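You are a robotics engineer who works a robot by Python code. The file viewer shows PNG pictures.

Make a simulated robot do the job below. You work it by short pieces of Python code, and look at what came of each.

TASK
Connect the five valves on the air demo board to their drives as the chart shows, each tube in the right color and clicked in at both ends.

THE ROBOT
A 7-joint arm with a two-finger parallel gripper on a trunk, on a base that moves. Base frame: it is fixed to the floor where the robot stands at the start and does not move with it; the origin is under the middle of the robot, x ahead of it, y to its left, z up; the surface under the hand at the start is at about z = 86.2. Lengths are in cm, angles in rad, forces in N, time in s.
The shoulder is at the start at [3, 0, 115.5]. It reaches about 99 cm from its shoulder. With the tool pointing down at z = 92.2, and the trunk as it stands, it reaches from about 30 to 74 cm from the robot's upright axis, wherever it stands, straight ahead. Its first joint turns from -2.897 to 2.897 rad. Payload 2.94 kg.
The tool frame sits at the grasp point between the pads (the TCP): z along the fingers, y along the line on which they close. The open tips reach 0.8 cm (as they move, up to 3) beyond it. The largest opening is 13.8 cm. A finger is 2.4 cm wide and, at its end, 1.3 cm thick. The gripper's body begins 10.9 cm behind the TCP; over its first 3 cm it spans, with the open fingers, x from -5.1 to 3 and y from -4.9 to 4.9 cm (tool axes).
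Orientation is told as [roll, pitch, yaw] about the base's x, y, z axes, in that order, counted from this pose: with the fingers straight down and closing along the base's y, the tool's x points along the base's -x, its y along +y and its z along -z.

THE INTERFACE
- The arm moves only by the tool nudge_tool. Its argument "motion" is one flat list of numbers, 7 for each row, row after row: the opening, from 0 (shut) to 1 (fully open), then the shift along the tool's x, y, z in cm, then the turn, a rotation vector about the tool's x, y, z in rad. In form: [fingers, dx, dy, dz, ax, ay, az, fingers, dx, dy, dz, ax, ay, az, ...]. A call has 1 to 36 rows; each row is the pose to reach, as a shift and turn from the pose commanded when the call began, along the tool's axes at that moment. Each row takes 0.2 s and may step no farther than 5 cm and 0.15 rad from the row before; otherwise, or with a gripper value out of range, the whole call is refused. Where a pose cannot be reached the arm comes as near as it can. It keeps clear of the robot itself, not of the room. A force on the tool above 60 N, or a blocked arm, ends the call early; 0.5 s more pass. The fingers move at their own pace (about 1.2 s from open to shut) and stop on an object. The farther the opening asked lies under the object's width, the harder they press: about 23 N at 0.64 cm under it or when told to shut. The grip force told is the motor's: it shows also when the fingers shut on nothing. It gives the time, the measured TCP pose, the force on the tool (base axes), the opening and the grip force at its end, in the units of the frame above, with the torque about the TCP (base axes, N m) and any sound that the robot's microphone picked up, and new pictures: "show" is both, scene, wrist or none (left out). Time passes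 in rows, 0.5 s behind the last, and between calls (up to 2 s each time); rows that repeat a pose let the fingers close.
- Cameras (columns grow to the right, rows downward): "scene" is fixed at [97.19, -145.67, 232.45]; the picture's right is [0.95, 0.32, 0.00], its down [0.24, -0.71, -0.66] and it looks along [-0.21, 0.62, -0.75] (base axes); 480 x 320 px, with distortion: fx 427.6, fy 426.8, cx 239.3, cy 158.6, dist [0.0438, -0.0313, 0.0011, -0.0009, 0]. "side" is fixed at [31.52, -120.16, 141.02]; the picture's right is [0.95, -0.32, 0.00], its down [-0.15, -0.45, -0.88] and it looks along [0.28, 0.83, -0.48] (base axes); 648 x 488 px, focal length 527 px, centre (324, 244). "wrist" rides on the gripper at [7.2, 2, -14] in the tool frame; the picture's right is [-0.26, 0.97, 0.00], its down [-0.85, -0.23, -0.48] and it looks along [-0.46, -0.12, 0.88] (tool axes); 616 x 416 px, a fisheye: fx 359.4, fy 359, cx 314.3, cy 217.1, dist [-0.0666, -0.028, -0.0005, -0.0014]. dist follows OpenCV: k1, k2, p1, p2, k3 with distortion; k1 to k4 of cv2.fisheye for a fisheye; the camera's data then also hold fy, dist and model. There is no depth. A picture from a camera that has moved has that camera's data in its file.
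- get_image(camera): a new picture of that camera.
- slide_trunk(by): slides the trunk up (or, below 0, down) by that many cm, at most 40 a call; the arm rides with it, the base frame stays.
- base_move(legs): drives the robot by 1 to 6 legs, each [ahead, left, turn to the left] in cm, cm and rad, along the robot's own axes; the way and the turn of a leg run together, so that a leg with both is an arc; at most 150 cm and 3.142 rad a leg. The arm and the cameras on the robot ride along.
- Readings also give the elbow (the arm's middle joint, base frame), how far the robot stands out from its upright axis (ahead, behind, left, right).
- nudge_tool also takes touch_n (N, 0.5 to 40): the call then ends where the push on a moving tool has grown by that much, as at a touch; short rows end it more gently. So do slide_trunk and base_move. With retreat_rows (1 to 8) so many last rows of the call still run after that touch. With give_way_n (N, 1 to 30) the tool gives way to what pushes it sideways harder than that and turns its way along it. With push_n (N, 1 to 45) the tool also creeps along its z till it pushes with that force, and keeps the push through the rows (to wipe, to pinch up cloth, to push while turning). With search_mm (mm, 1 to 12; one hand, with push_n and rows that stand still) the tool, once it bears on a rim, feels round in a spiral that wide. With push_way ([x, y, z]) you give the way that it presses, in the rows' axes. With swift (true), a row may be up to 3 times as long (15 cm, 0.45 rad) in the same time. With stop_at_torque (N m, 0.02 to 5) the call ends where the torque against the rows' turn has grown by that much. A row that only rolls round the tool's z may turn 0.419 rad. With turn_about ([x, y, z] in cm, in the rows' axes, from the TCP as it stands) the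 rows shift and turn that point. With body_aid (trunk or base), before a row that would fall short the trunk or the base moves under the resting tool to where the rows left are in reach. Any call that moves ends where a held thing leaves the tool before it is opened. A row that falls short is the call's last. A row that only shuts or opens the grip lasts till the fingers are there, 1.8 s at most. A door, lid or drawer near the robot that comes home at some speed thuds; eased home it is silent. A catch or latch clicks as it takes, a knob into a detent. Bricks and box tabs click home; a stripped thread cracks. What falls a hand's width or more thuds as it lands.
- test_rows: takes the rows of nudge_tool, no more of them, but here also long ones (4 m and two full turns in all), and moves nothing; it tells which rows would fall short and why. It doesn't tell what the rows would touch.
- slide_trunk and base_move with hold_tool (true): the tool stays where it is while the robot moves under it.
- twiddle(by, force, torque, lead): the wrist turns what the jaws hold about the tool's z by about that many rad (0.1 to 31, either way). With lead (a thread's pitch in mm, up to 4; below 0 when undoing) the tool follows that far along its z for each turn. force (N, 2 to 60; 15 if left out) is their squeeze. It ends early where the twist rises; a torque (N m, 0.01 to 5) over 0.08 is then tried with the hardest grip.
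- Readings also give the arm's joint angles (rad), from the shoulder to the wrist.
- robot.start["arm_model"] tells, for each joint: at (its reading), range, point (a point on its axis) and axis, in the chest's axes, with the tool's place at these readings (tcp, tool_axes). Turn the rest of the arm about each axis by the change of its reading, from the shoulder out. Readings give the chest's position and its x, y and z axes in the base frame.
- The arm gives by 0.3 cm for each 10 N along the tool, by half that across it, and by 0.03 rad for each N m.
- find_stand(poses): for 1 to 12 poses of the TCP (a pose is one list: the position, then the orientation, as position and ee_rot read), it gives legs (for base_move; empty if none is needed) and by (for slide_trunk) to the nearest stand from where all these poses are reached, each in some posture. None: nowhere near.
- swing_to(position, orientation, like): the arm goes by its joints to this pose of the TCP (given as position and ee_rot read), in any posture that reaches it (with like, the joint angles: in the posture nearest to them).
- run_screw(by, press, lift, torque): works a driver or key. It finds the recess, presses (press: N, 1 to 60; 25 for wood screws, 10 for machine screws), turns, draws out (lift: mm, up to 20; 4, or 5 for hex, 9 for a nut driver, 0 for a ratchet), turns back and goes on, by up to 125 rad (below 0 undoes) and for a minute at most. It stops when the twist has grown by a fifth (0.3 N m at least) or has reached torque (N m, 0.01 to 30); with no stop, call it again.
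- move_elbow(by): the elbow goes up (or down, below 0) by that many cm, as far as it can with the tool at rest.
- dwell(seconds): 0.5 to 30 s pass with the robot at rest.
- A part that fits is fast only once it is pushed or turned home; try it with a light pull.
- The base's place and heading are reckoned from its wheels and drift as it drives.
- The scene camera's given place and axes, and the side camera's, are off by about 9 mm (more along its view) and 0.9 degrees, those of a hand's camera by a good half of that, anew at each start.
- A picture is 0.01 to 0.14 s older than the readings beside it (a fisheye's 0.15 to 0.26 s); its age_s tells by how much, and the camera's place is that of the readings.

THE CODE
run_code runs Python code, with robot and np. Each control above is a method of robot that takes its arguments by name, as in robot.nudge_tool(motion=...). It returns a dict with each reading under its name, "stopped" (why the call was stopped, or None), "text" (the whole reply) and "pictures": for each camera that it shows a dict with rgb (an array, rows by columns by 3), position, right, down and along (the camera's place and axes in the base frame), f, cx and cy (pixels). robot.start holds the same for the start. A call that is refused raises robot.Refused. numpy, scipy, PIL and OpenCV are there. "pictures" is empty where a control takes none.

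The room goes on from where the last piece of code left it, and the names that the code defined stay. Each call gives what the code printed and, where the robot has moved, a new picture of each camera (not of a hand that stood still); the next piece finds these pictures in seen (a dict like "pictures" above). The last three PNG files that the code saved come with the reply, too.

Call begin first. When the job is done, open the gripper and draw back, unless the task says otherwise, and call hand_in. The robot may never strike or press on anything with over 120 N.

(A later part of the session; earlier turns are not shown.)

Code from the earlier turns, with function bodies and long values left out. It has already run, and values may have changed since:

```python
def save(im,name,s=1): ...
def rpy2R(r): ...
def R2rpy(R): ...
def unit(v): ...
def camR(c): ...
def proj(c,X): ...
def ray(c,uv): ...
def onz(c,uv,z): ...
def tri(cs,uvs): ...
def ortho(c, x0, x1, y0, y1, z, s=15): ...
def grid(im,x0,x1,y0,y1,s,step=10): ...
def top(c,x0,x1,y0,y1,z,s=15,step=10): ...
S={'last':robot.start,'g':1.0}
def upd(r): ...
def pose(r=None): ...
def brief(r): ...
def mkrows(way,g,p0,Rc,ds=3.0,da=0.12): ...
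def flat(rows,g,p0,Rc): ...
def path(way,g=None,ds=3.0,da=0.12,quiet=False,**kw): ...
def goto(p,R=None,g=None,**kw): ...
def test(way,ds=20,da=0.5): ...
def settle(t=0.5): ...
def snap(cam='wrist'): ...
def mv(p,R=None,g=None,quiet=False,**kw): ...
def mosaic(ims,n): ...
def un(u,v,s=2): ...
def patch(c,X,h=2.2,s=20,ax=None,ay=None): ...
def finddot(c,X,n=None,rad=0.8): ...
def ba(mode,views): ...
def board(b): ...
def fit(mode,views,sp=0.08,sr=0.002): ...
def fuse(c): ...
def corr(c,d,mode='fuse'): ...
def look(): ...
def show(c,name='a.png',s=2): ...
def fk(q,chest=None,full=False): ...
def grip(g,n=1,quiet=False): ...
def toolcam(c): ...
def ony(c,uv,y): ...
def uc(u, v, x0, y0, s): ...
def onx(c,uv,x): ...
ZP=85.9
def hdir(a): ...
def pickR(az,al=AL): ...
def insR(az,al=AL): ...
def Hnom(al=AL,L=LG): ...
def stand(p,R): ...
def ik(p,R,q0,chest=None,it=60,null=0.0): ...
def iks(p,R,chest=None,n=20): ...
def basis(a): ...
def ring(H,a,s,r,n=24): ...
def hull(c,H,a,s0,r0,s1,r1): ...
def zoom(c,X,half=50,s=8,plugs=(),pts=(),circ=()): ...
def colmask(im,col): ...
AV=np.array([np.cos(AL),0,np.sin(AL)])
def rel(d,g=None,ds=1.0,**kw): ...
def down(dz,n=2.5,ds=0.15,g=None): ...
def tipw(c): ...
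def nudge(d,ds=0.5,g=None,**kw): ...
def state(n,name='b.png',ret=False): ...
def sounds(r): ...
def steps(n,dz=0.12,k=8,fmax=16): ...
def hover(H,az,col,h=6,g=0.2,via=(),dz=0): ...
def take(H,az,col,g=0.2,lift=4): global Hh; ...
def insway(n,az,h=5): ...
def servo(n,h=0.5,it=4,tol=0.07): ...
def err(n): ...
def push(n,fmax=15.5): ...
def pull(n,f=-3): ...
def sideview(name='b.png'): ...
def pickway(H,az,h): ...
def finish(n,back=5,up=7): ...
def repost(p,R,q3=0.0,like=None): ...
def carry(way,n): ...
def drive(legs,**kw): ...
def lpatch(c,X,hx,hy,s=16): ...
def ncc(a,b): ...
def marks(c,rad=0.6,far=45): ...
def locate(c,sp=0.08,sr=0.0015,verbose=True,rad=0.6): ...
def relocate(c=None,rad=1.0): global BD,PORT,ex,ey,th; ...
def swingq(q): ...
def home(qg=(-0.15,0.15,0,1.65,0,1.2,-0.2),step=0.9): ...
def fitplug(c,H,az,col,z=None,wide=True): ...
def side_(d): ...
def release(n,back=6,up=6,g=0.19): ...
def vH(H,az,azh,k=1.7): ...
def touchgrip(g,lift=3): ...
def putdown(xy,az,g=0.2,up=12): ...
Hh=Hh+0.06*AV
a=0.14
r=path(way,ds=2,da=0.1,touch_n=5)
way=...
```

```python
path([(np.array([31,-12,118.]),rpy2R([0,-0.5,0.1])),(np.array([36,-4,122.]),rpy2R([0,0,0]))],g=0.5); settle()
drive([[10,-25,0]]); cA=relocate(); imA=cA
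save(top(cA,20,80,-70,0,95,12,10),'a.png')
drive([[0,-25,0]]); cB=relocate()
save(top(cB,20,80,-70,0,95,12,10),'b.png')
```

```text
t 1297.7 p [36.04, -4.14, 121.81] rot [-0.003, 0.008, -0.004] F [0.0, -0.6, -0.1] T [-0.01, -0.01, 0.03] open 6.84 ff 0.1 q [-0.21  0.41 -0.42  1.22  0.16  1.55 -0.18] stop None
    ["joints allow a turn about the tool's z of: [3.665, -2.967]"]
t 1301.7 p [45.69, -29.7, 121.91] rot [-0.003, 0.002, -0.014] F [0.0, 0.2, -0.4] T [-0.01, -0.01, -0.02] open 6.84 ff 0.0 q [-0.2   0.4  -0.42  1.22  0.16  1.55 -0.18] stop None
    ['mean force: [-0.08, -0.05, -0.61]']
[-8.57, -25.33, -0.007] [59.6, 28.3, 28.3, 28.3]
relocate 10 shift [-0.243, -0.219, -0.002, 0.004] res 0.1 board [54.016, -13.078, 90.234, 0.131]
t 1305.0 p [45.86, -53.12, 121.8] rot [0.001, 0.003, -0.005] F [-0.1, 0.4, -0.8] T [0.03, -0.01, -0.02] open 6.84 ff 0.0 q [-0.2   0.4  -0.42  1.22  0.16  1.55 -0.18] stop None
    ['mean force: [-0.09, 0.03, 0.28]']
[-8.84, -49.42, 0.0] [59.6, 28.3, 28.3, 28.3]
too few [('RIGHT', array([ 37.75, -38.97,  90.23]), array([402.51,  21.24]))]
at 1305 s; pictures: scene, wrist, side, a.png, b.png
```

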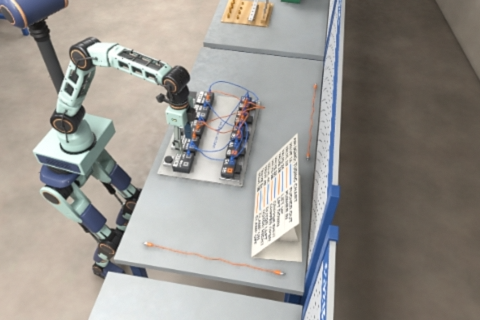

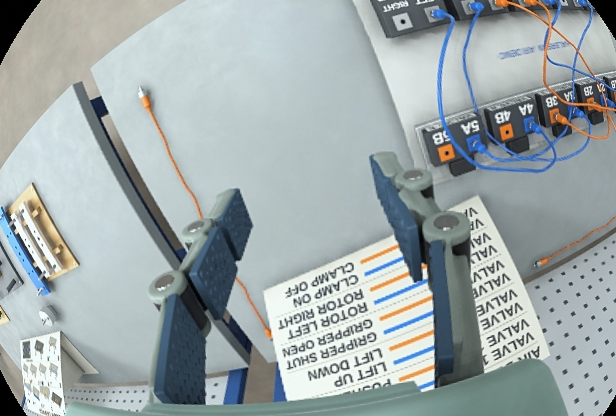

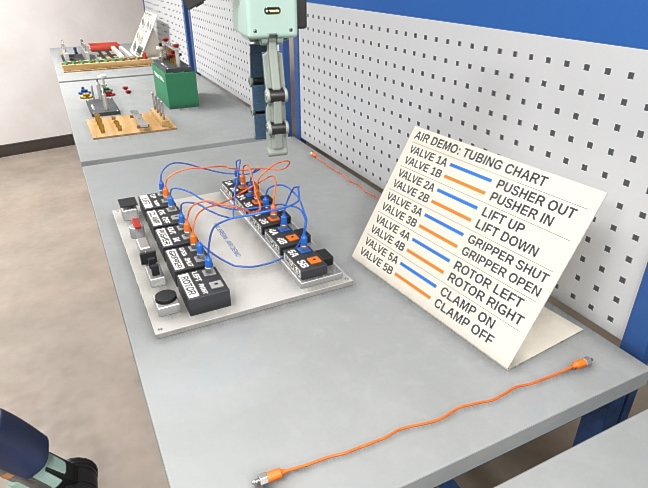

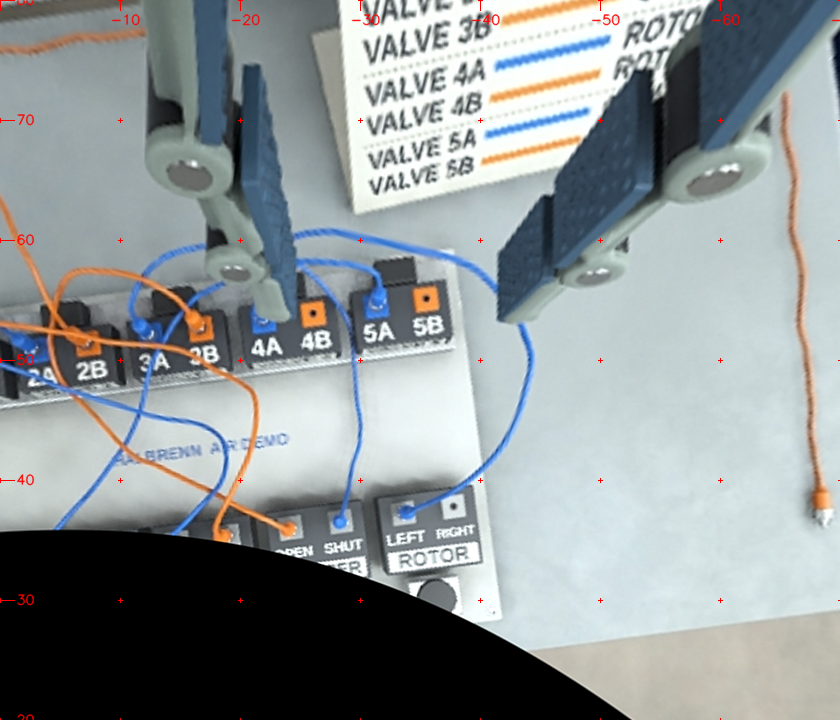

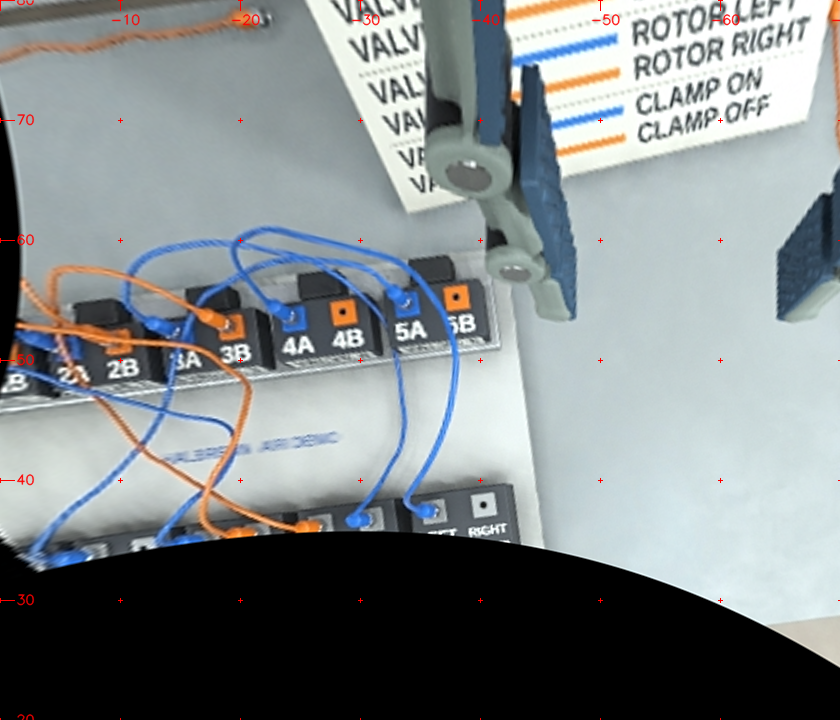

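```python
way=[(np.array([47,-68,112.]),rpy2R([0,0,0]))]
path(way,g=0.2); settle(); c=look()
save(top(c,20,100,-95,-40,ZP,12,5),'a.png')
save(top(cB,20,100,-95,-40,ZP,12,5),'b.png')
```

```text
t 1306.6 p [46.94, -67.88, 111.94] rot [0.002, 0.001, -0.002] F [-0.6, 0.3, -1.3] T [-0.01, -0.02, 0.02] open 2.76 ff 0.0 q [ 0.07  0.56 -0.42  1.28  0.22  1.35 -0.48] stop None
    ["joints allow a turn about the tool's z of: [3.84, -2.793]"]
at 1307 s; pictures: scene, wrist, side, a.png, b.png
```

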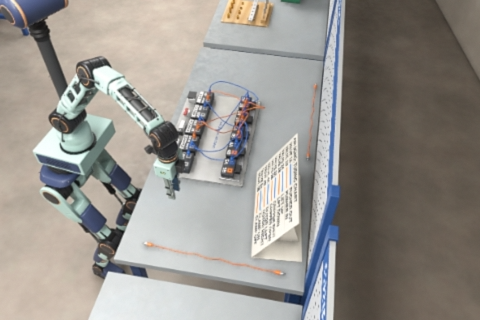

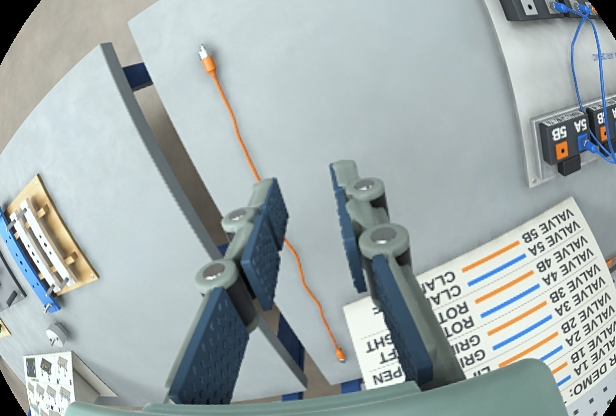

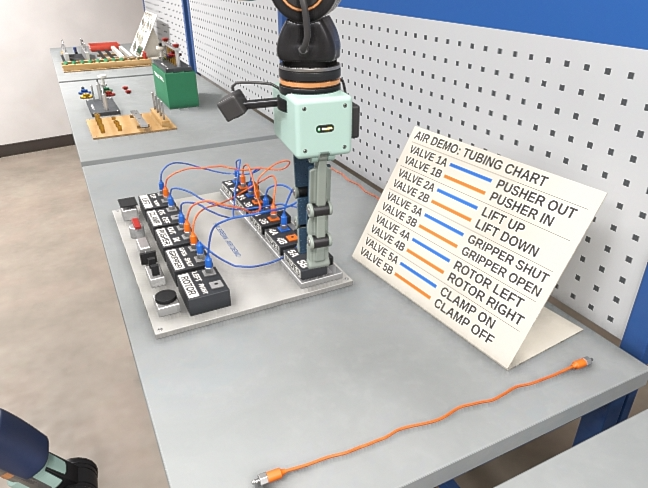

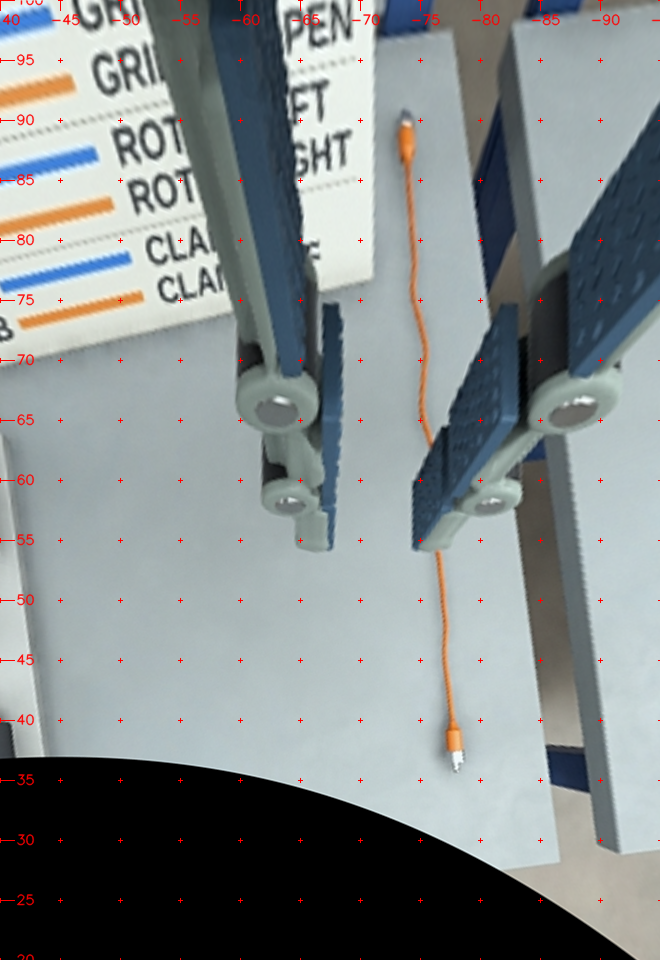

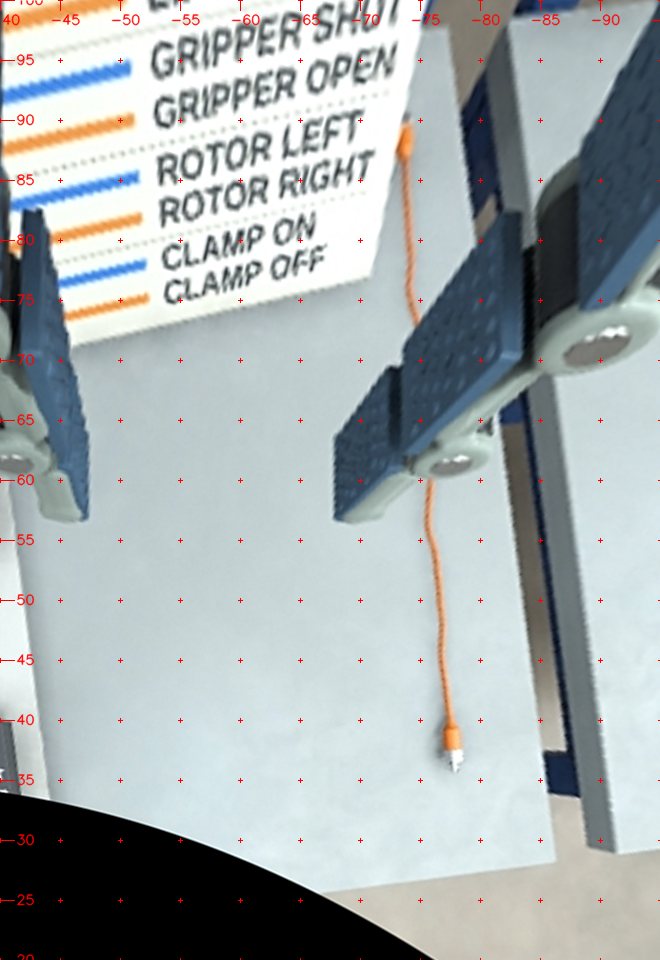

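```python
drive([[6,-10,0]],hold_tool=True)
H=np.array([36.5,-78,ZP]); az=-3.02
via=[(np.array([43,-76,102.]),pickR(az,0.4))]
print(test(via+[pickway(H,az,6),pickway(H,az,0),(np.array([22,-76,92.]),pickR(az,0.6))]))
H,az,im=hover(H,az,'o',via=via); save(im,'a.png',0.7); brief(S['last'])
```

```text
t 1310.6 p [47.23, -67.78, 112.08] rot [-0.002, 0.0, 0.001] F [0.7, 0.3, 0.8] T [-0.02, 0.03, 0.0] open 2.76 ff 0.1 q [-0.15  0.31 -0.4   1.64  0.12  1.22 -0.28] stop None
    ['mean force: [0.02, -0.29, -0.13]']
[-3.15, -59.45, 0.002] [54.9, 28.3, 28.3, 28.3]
every row is in reach
hover fit [ 36.6  -77.98  85.9 ] -3.056 531
t 1313.3 p [39.12, -77.55, 93.67] rot [0.002, 0.873, 0.118] F [-0.8, -1.2, 0.4] T [0.02, 0.0, 0.0] open 2.76 ff 0.1 q [ 0.04  1.05 -0.39  1.25 -0.04  1.68 -0.49] stop None
    ['mean force: [-0.13, -0.08, 0.39]']
at 1313 s; pictures: scene, wrist, side, a.png
```

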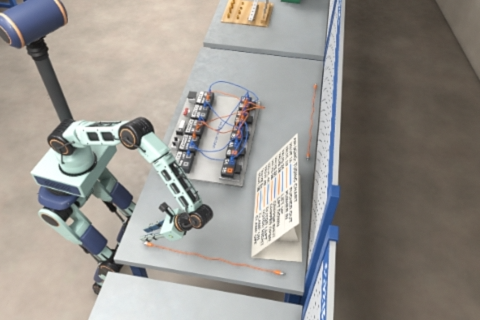

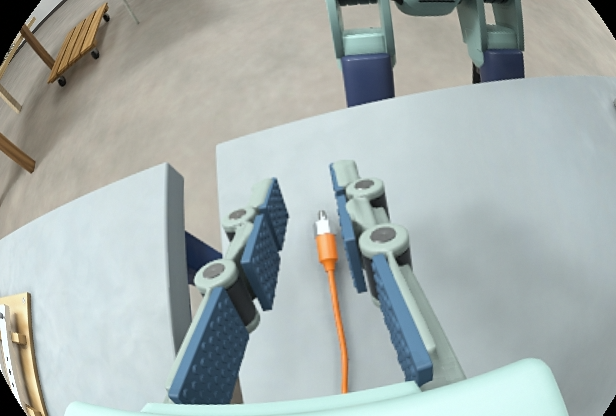

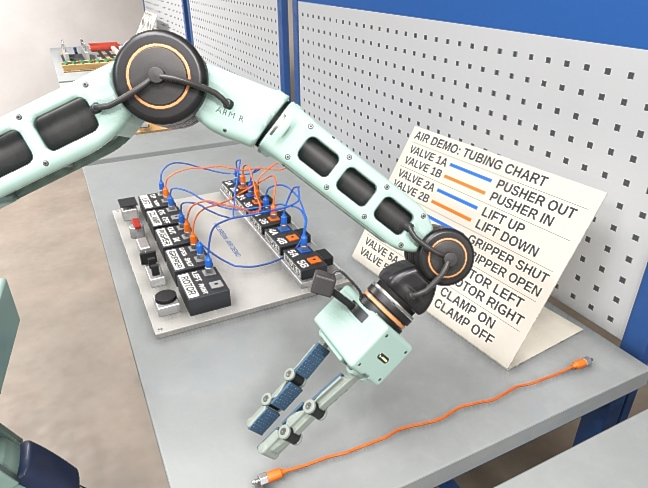

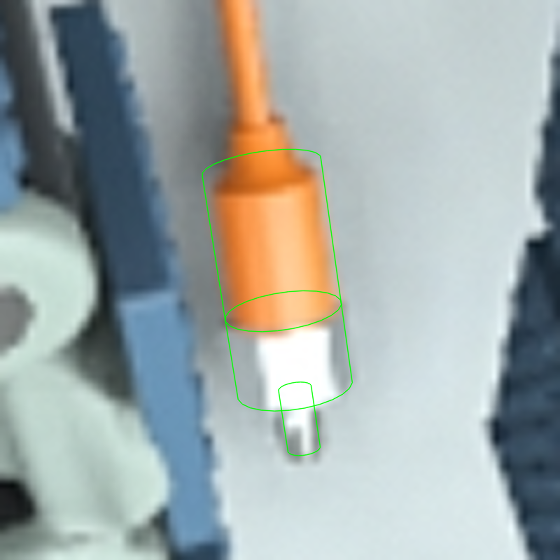

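```python
c=take(H,az,'o')
if c is not None and 1.2<S['last']['opening']<1.36:
    p=pose()[0]; path([(p+[-2,-0.3,4],pickR(az,0.6))],ds=1.5,da=0.08,touch_n=5); settle()
    drive([[-15,0,0]],touch_n=6)
```

```text
near fit [ 36.62 -78.04  85.9 ] -3.059 817
down: z-nom 0.06 touch Ht [0.5  0.08 3.62] along err 0.00 daz -0.01 980
opening 1.26 22.5
t 1324.7 p [37.97, -78.06, 95.68] rot [0.004, 0.599, 0.09] F [-0.6, -0.1, 0.0] T [-0.01, -0.01, 0.0] open 1.26 ff 23.0 q [ 0.06  0.78 -0.39  1.54 -0.    1.4  -0.5 ] stop None
    ["joints allow a turn about the tool's z of: [4.363, -3.316]"]
t 1329.1 p [23.13, -78.23, 95.84] rot [0.002, 0.6, 0.087] F [0.4, -0.5, -0.2] T [0.0, -0.01, 0.01] open 1.26 ff 23.0 q [ 0.06  0.79 -0.39  1.54 -0.    1.4  -0.5 ] stop None
    ['mean force: [-0.23, 0.04, -0.08]']
[-17.53, -59.39, 0.003] [61.7, 28.3, 28.3, 28.3]
at 1329 s; pictures: scene, wrist, side, a.png
```

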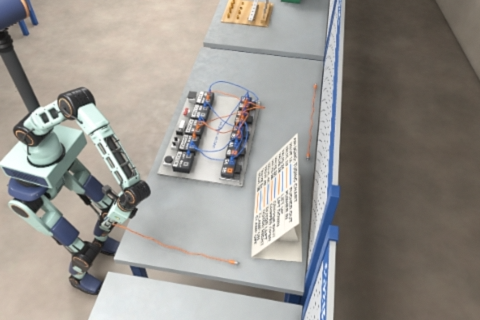

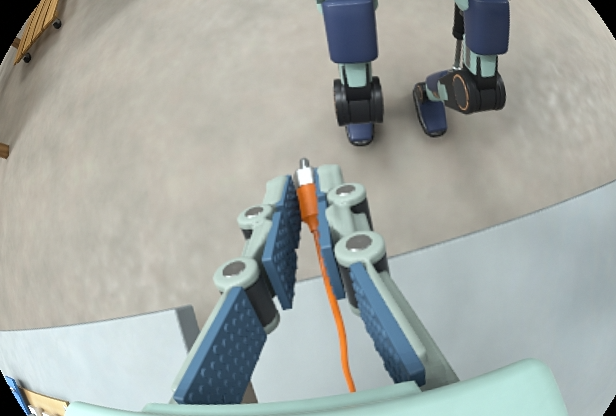

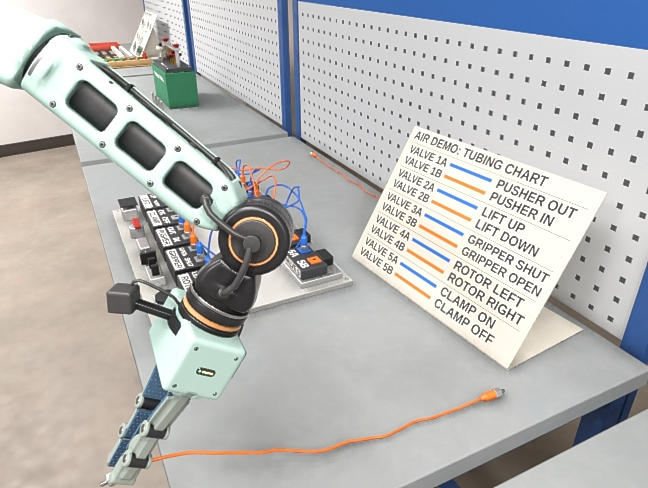

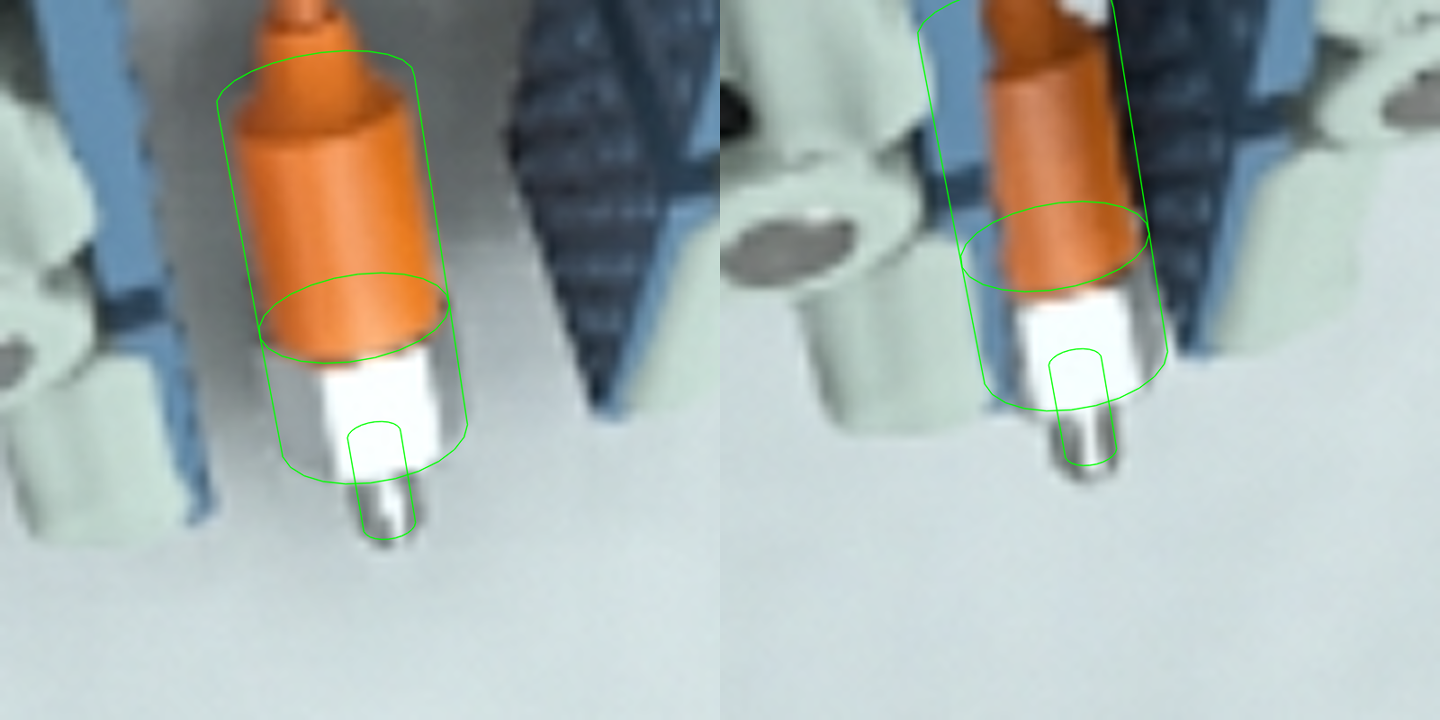

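```python
Hh=Hh+0.1*AV+[0,0.03,0]; a=0.1
pt,R=insway('RIGHT',a,0)
way=[(np.array([26,-64,100.]),rpy2R([0,0,-0.1])),(np.array([30,-52,103.]),rpy2R([0,-0.5,0])),(pt+[-3,-4,8],R)]
print(test(way+[(pt+[0,0,4],R),(pt+[0,0,-1],R)]))
r=path(way,ds=2,da=0.1,touch_n=5); settle(); c=relocate(rad=1.5); sideview()
```

```text
every row is in reach
t 1344.6 p [32.64, -43.18, 101.75] rot [0.003, -0.699, 0.098] F [0.3, 0.0, 0.1] T [0.02, 0.05, 0.02] open 1.26 ff 23.1 q [-1.41  0.36 -1.06  2.35 -0.87 -0.09  1.28] stop None
    ["joints allow a turn about the tool's z of: [3.84, -5.236]"]
relocate 13 shift [-0.149, -0.123, 0.001, 0.117] res 0.2 board [53.867, -13.2, 90.234, 0.131]
at 1345 s; pictures: scene, wrist, side, b.png
```

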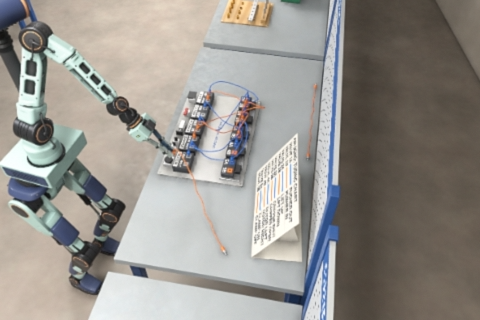

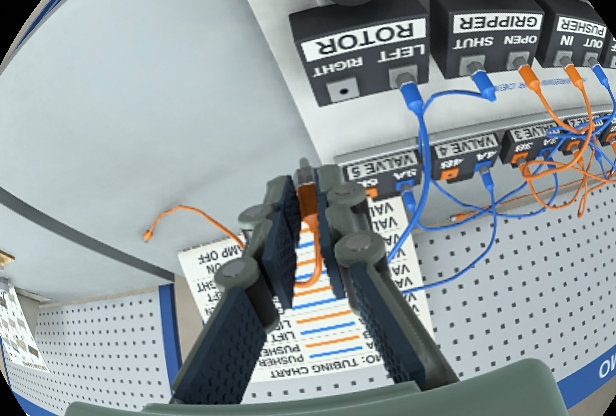

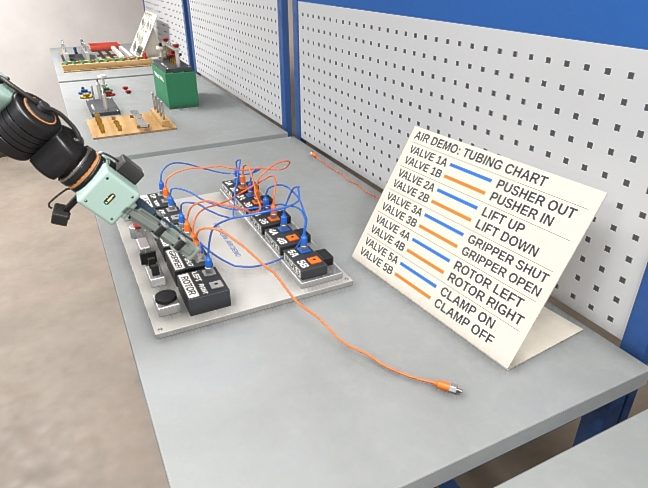

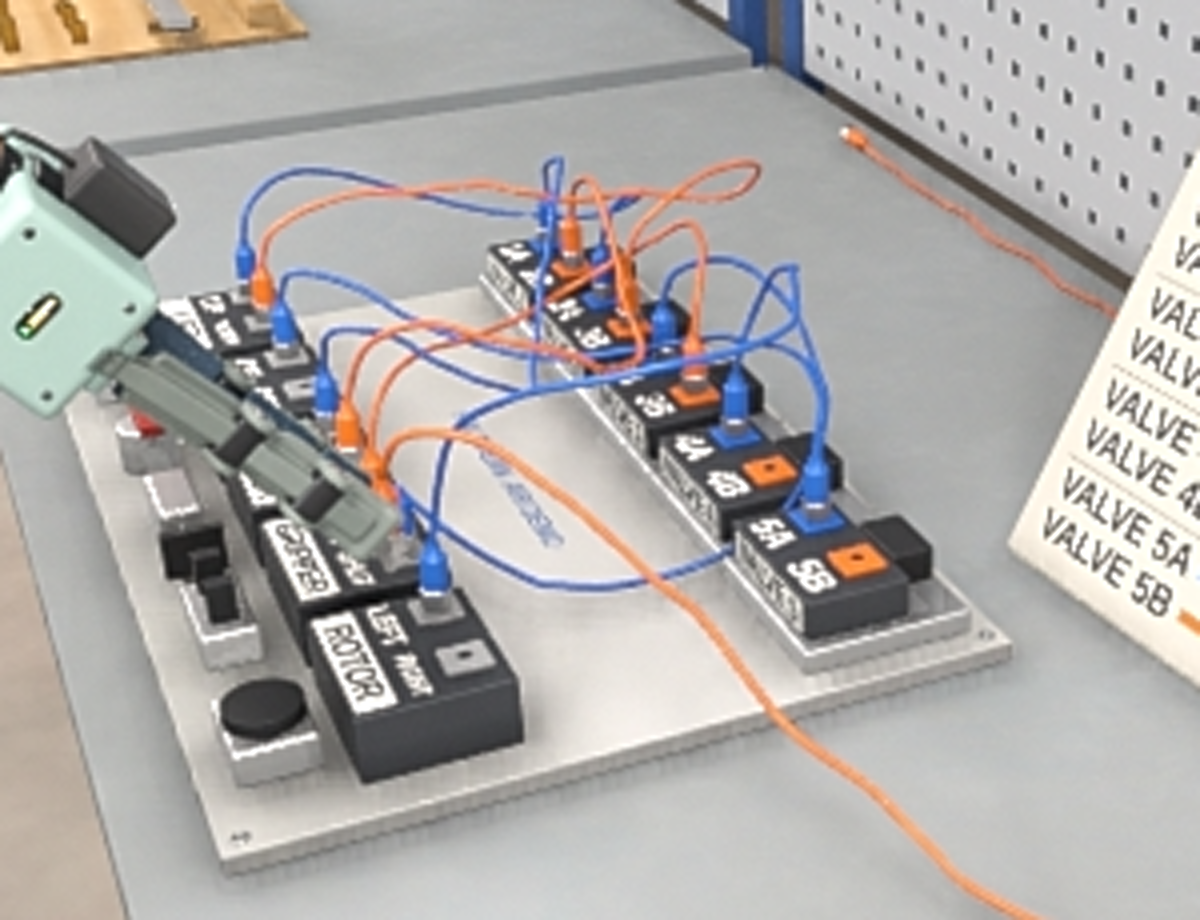

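```python
pt,R=insway('RIGHT',a,0); way=[(pt+[-1.5,-2,4.5],R),(pt+[0,0,3.5],R)]
carry(way,'RIGHT')
```

```text
t 1348.5 p [35.54, -39.43, 97.04] rot [0.003, -0.701, 0.099] F [-0.2, 0.0, -0.5] T [0.01, -0.05, -0.01] open 1.26 ff 22.7 q [-1.28  0.59 -0.9   2.23 -0.79 -0.18  1.34] stop None
    ["joints allow a turn about the tool's z of: [3.84, -5.585]"]
locate ['t3B', 't4A', 't4B', 'tIN', 'tOPEN', 'tSHUT', 'tLEFT', 'RIGHT', 'tRIGHT'] res [0.2 0.1 0.1 0.1 0.1 0.1 0.  0.2 0.2] shift [ 0.05 -0.05 -0.1 ]
err [-0.12  0.06 -2.07]
err [0.06 0.07 0.1 ]
tilt [ 0.  0. -1.]
tip-port (ahead,left,up) [-0.07 -0.06  0.4 ]
at 1351 s; pictures: scene, wrist, side, a.png, b.png
```

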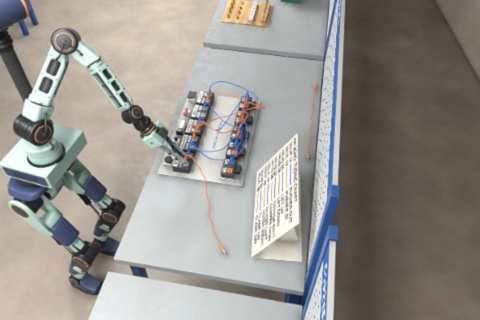

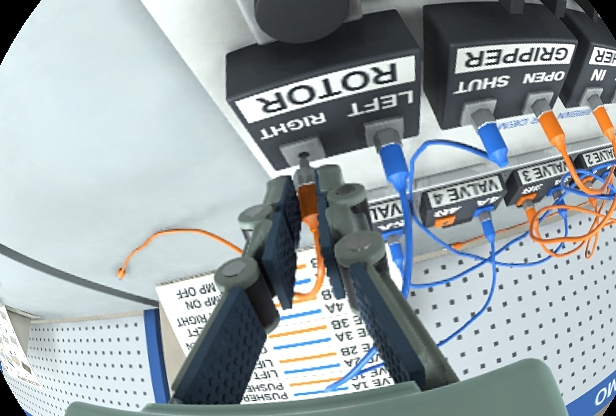

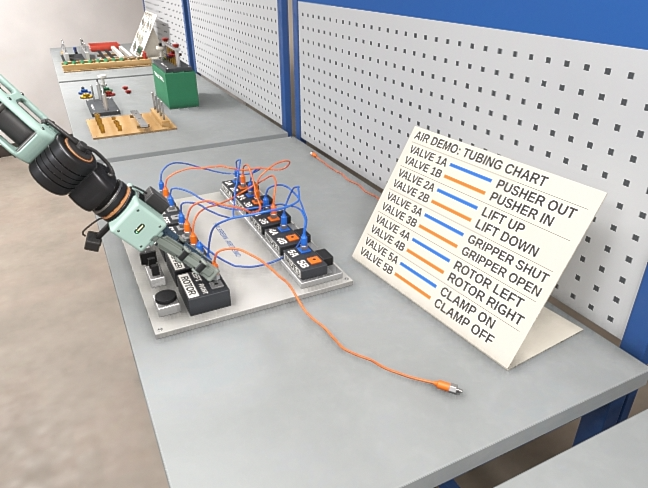

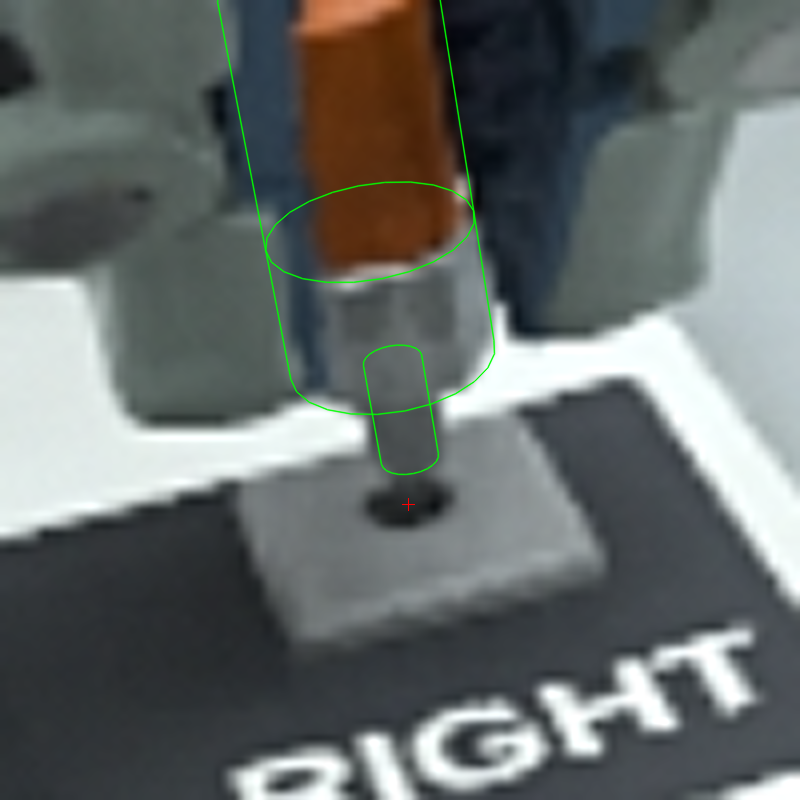

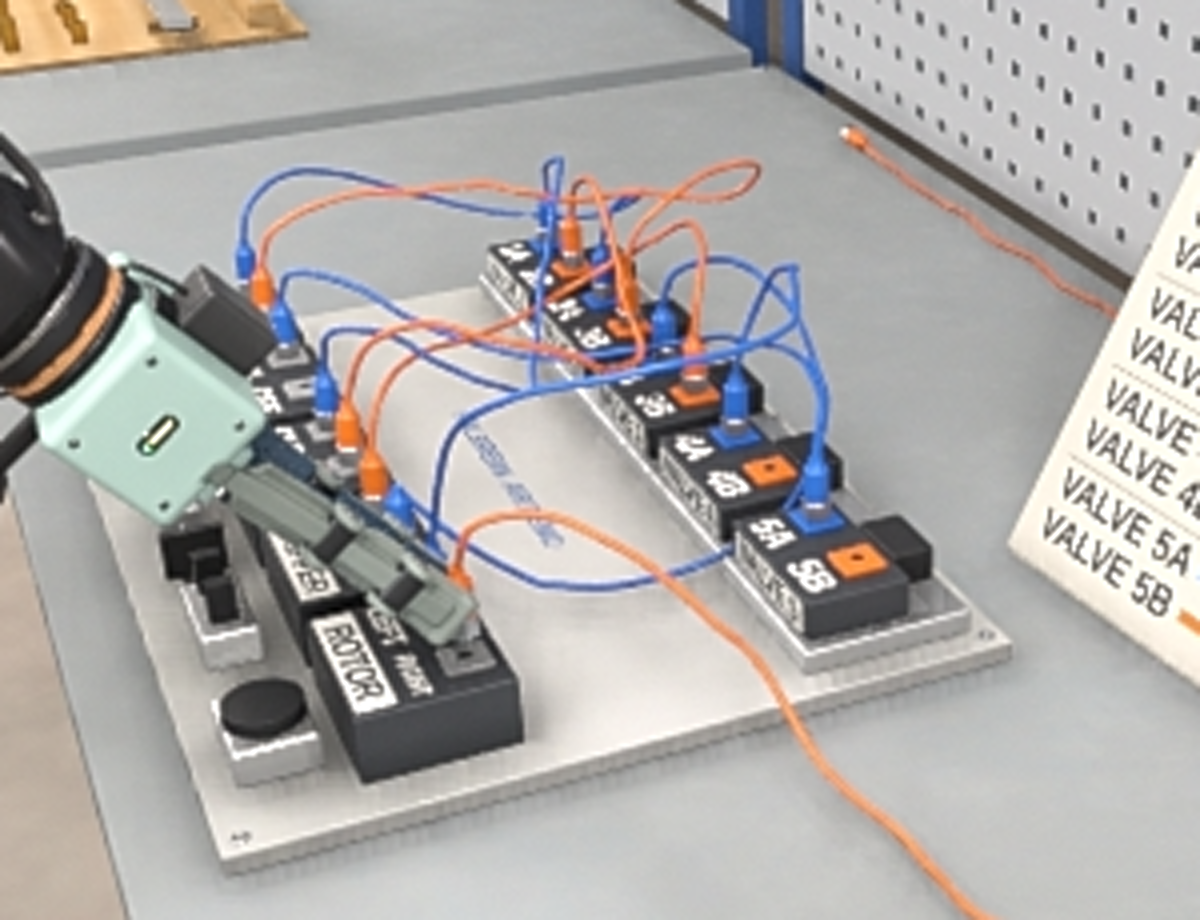

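```python
finish('RIGHT',back=5,up=12)
```

```text
touch [ 0.01 -0.01 -0.16] [0.22, -0.12, -0.44] []
[-0.    0.   -0.17] F [ 1.18 -1.71  3.04] 1.26 []
[ 0.01  0.01 -0.18] F [-0.   -1.05  4.78] 1.26 []
[ 0.    0.02 -0.25] F [ 0.39 -1.78  7.32] 1.26 []
[ 0.01  0.02 -0.3 ] F [-0.1  -0.52  8.36] 1.26 []
[ 0.01  0.02 -0.35] F [-0.68 -0.78  9.99] 1.26 []
[ 0.05  0.02 -0.41] F [-1.   -0.18 11.85] 1.26 []
[ 0.03  0.02 -0.79] F [-1.67 -0.13  9.55] 1.26 ['heard: snap']
[ 0.03  0.01 -0.79] F [ 1.31 -0.45 10.43] 1.26 []
[ 0.03  0.02 -0.79] F [-1.38 -1.43 12.86] 1.26 []
tip-port (ahead,left,up) [ 0.03  0.01 -0.79]
pull 2 [ 0.01  0.02 -0.8 ] F [ 0.3  -1.4  -3.03] 1.26 []
t 1373.4 p [32.27, -39.72, 109.34] rot [0.0, -0.695, 0.1] F [-0.5, -0.5, -1.1] T [0.02, 0.0, -0.01] open 2.63 ff 0.0 q [-1.4   0.1  -0.89  2.22 -0.75  0.3   1.1 ] stop None
    ["joints allow a turn about the tool's z of: [1.047, -4.189]"]
RIGHT DONE
at 1373 s; pictures: scene, wrist, side, a.png
```

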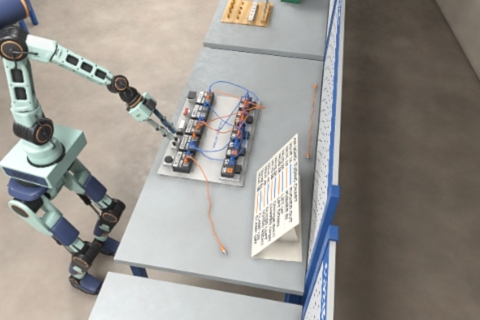

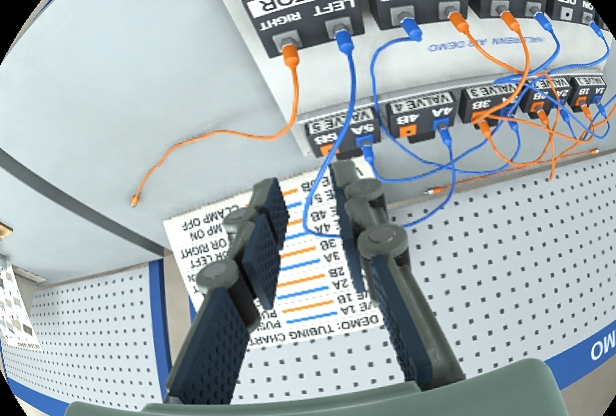

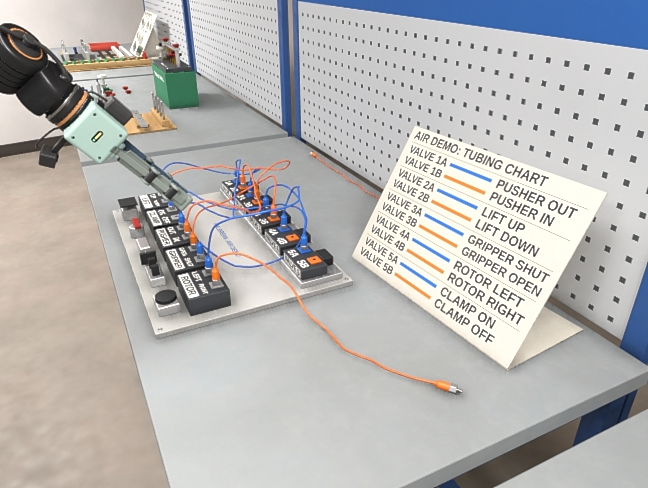

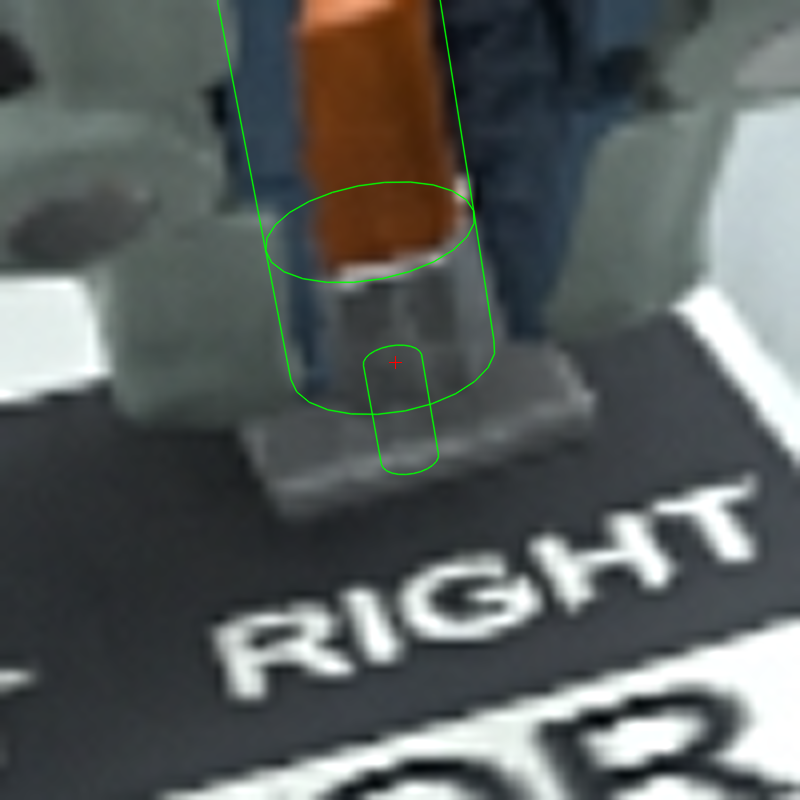

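```python
path([(np.array([33,-48,120.]),rpy2R([0,-0.4,0.1])),(np.array([34,-58,124.]),rpy2R([0,0,0]))],g=0.2); settle()
home(); drive([[8,4,0]])
way=[(np.array([48,-60,114.]),rpy2R([0,0,0.8])),(np.array([53,-62,110.]),rpy2R([0,0,1.7])),(np.array([57,-65,105.]),pickR(-0.65,0.3))]
print(test(way)); path(way); settle(); c=look(); save(top(c,40,85,-88,-45,ZP,17,5),'a.png')
```

```text
t 1375.6 p [34.02, -57.82, 124.28] rot [0.002, 0.005, 0.004] F [-0.5, 0.8, -0.1] T [0.01, 0.02, -0.02] open 2.72 ff 0.1 q [-0.67  0.41 -0.94  1.28  0.33  1.61 -0.22] stop None
    ["joints allow a turn about the tool's z of: [3.665, -2.967]"]
path box [ 32.37 -58.   118.17] [ 34.01 -52.45 124.14]
t 1378.8 p [32.32, -52.41, 118.26] rot [-0.025, -0.138, 0.354] F [0.2, -0.4, -0.1] T [0.02, -0.02, -0.03] open 2.72 ff 0.0 q [-0.15  0.15 -0.    1.66  0.    1.2  -0.2 ] stop None
    ['mean force: [-0.12, 0.08, 0.21]']
t 1380.7 p [40.56, -48.59, 118.19] rot [-0.025, -0.138, 0.354] F [-0.7, -0.1, -0.5] T [-0.01, -0.01, 0.0] open 2.72 ff 0.1 q [-0.15  0.15 -0.    1.66  0.    1.2  -0.2 ] stop None
    ['mean force: [0.38, 0.65, -0.13]']
[-9.19, -55.69, 0.0] [53.5, 28.3, 28.3, 28.3]
every row is in reach
t 1385.3 p [56.99, -64.94, 105.06] rot [0.001, 0.301, 2.492] F [0.6, -0.3, 0.1] T [0.0, 0.03, -0.02] open 2.72 ff 0.0 q [ 0.23  0.63  0.23  1.37 -0.38  0.94 -2.36] stop None
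    ["joints allow a turn about the tool's z of: [6.109, -0.873]"]
at 1386 s; pictures: scene, wrist, side, a.png
```

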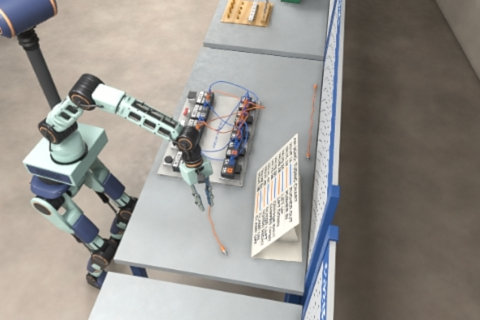

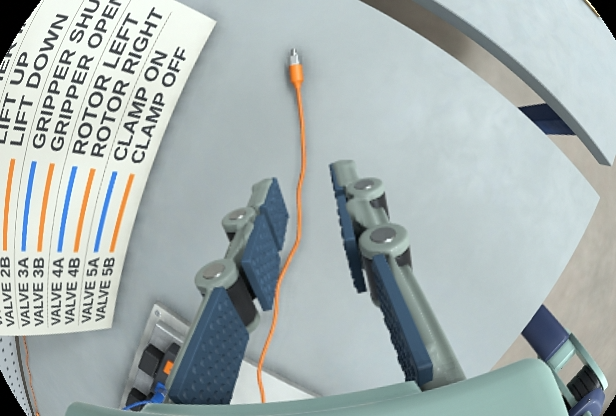

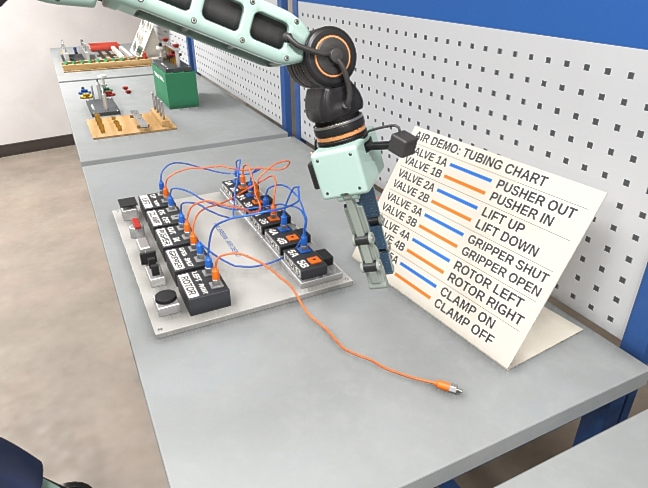

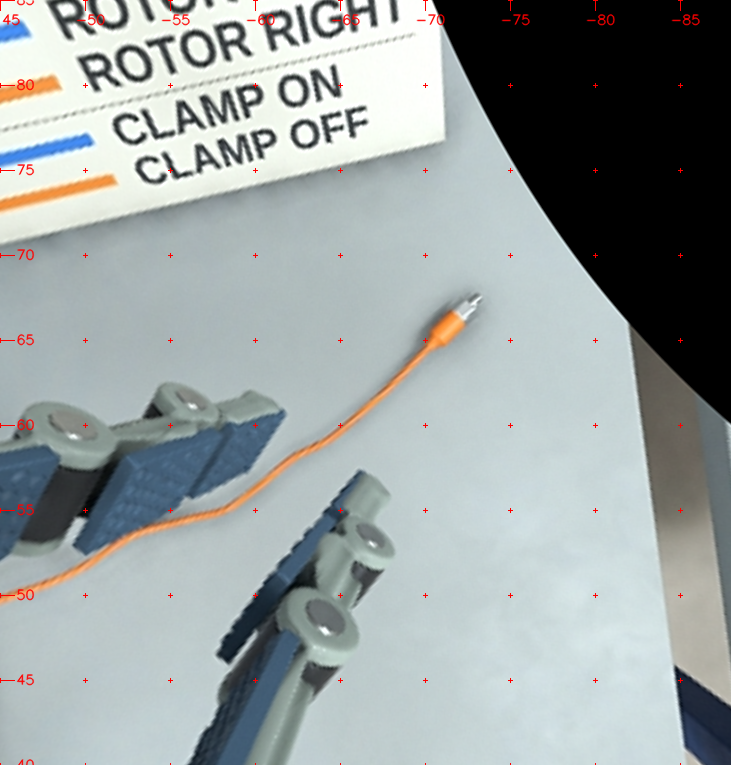

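```python
H=np.array([67.1,-72.7,ZP]); az=-0.8
print(test([pickway(H,az,6),pickway(H,az,0)]))
H,az,im=hover(H,az,'o'); save(im,'b.png',0.6); c=take(H,az,'o')
```

```text
every row is in reach
hover fit [ 67.04 -72.57  85.9 ] -0.79 612
near fit [ 67.   -72.44  85.9 ] -0.78 862
down: z-nom 0.05 touch Ht [0.53 0.06 3.64] along err 0.03 daz 0.01 982
opening 1.28 22.7
at 1397 s; pictures: scene, wrist, side, b.png, a.png
```

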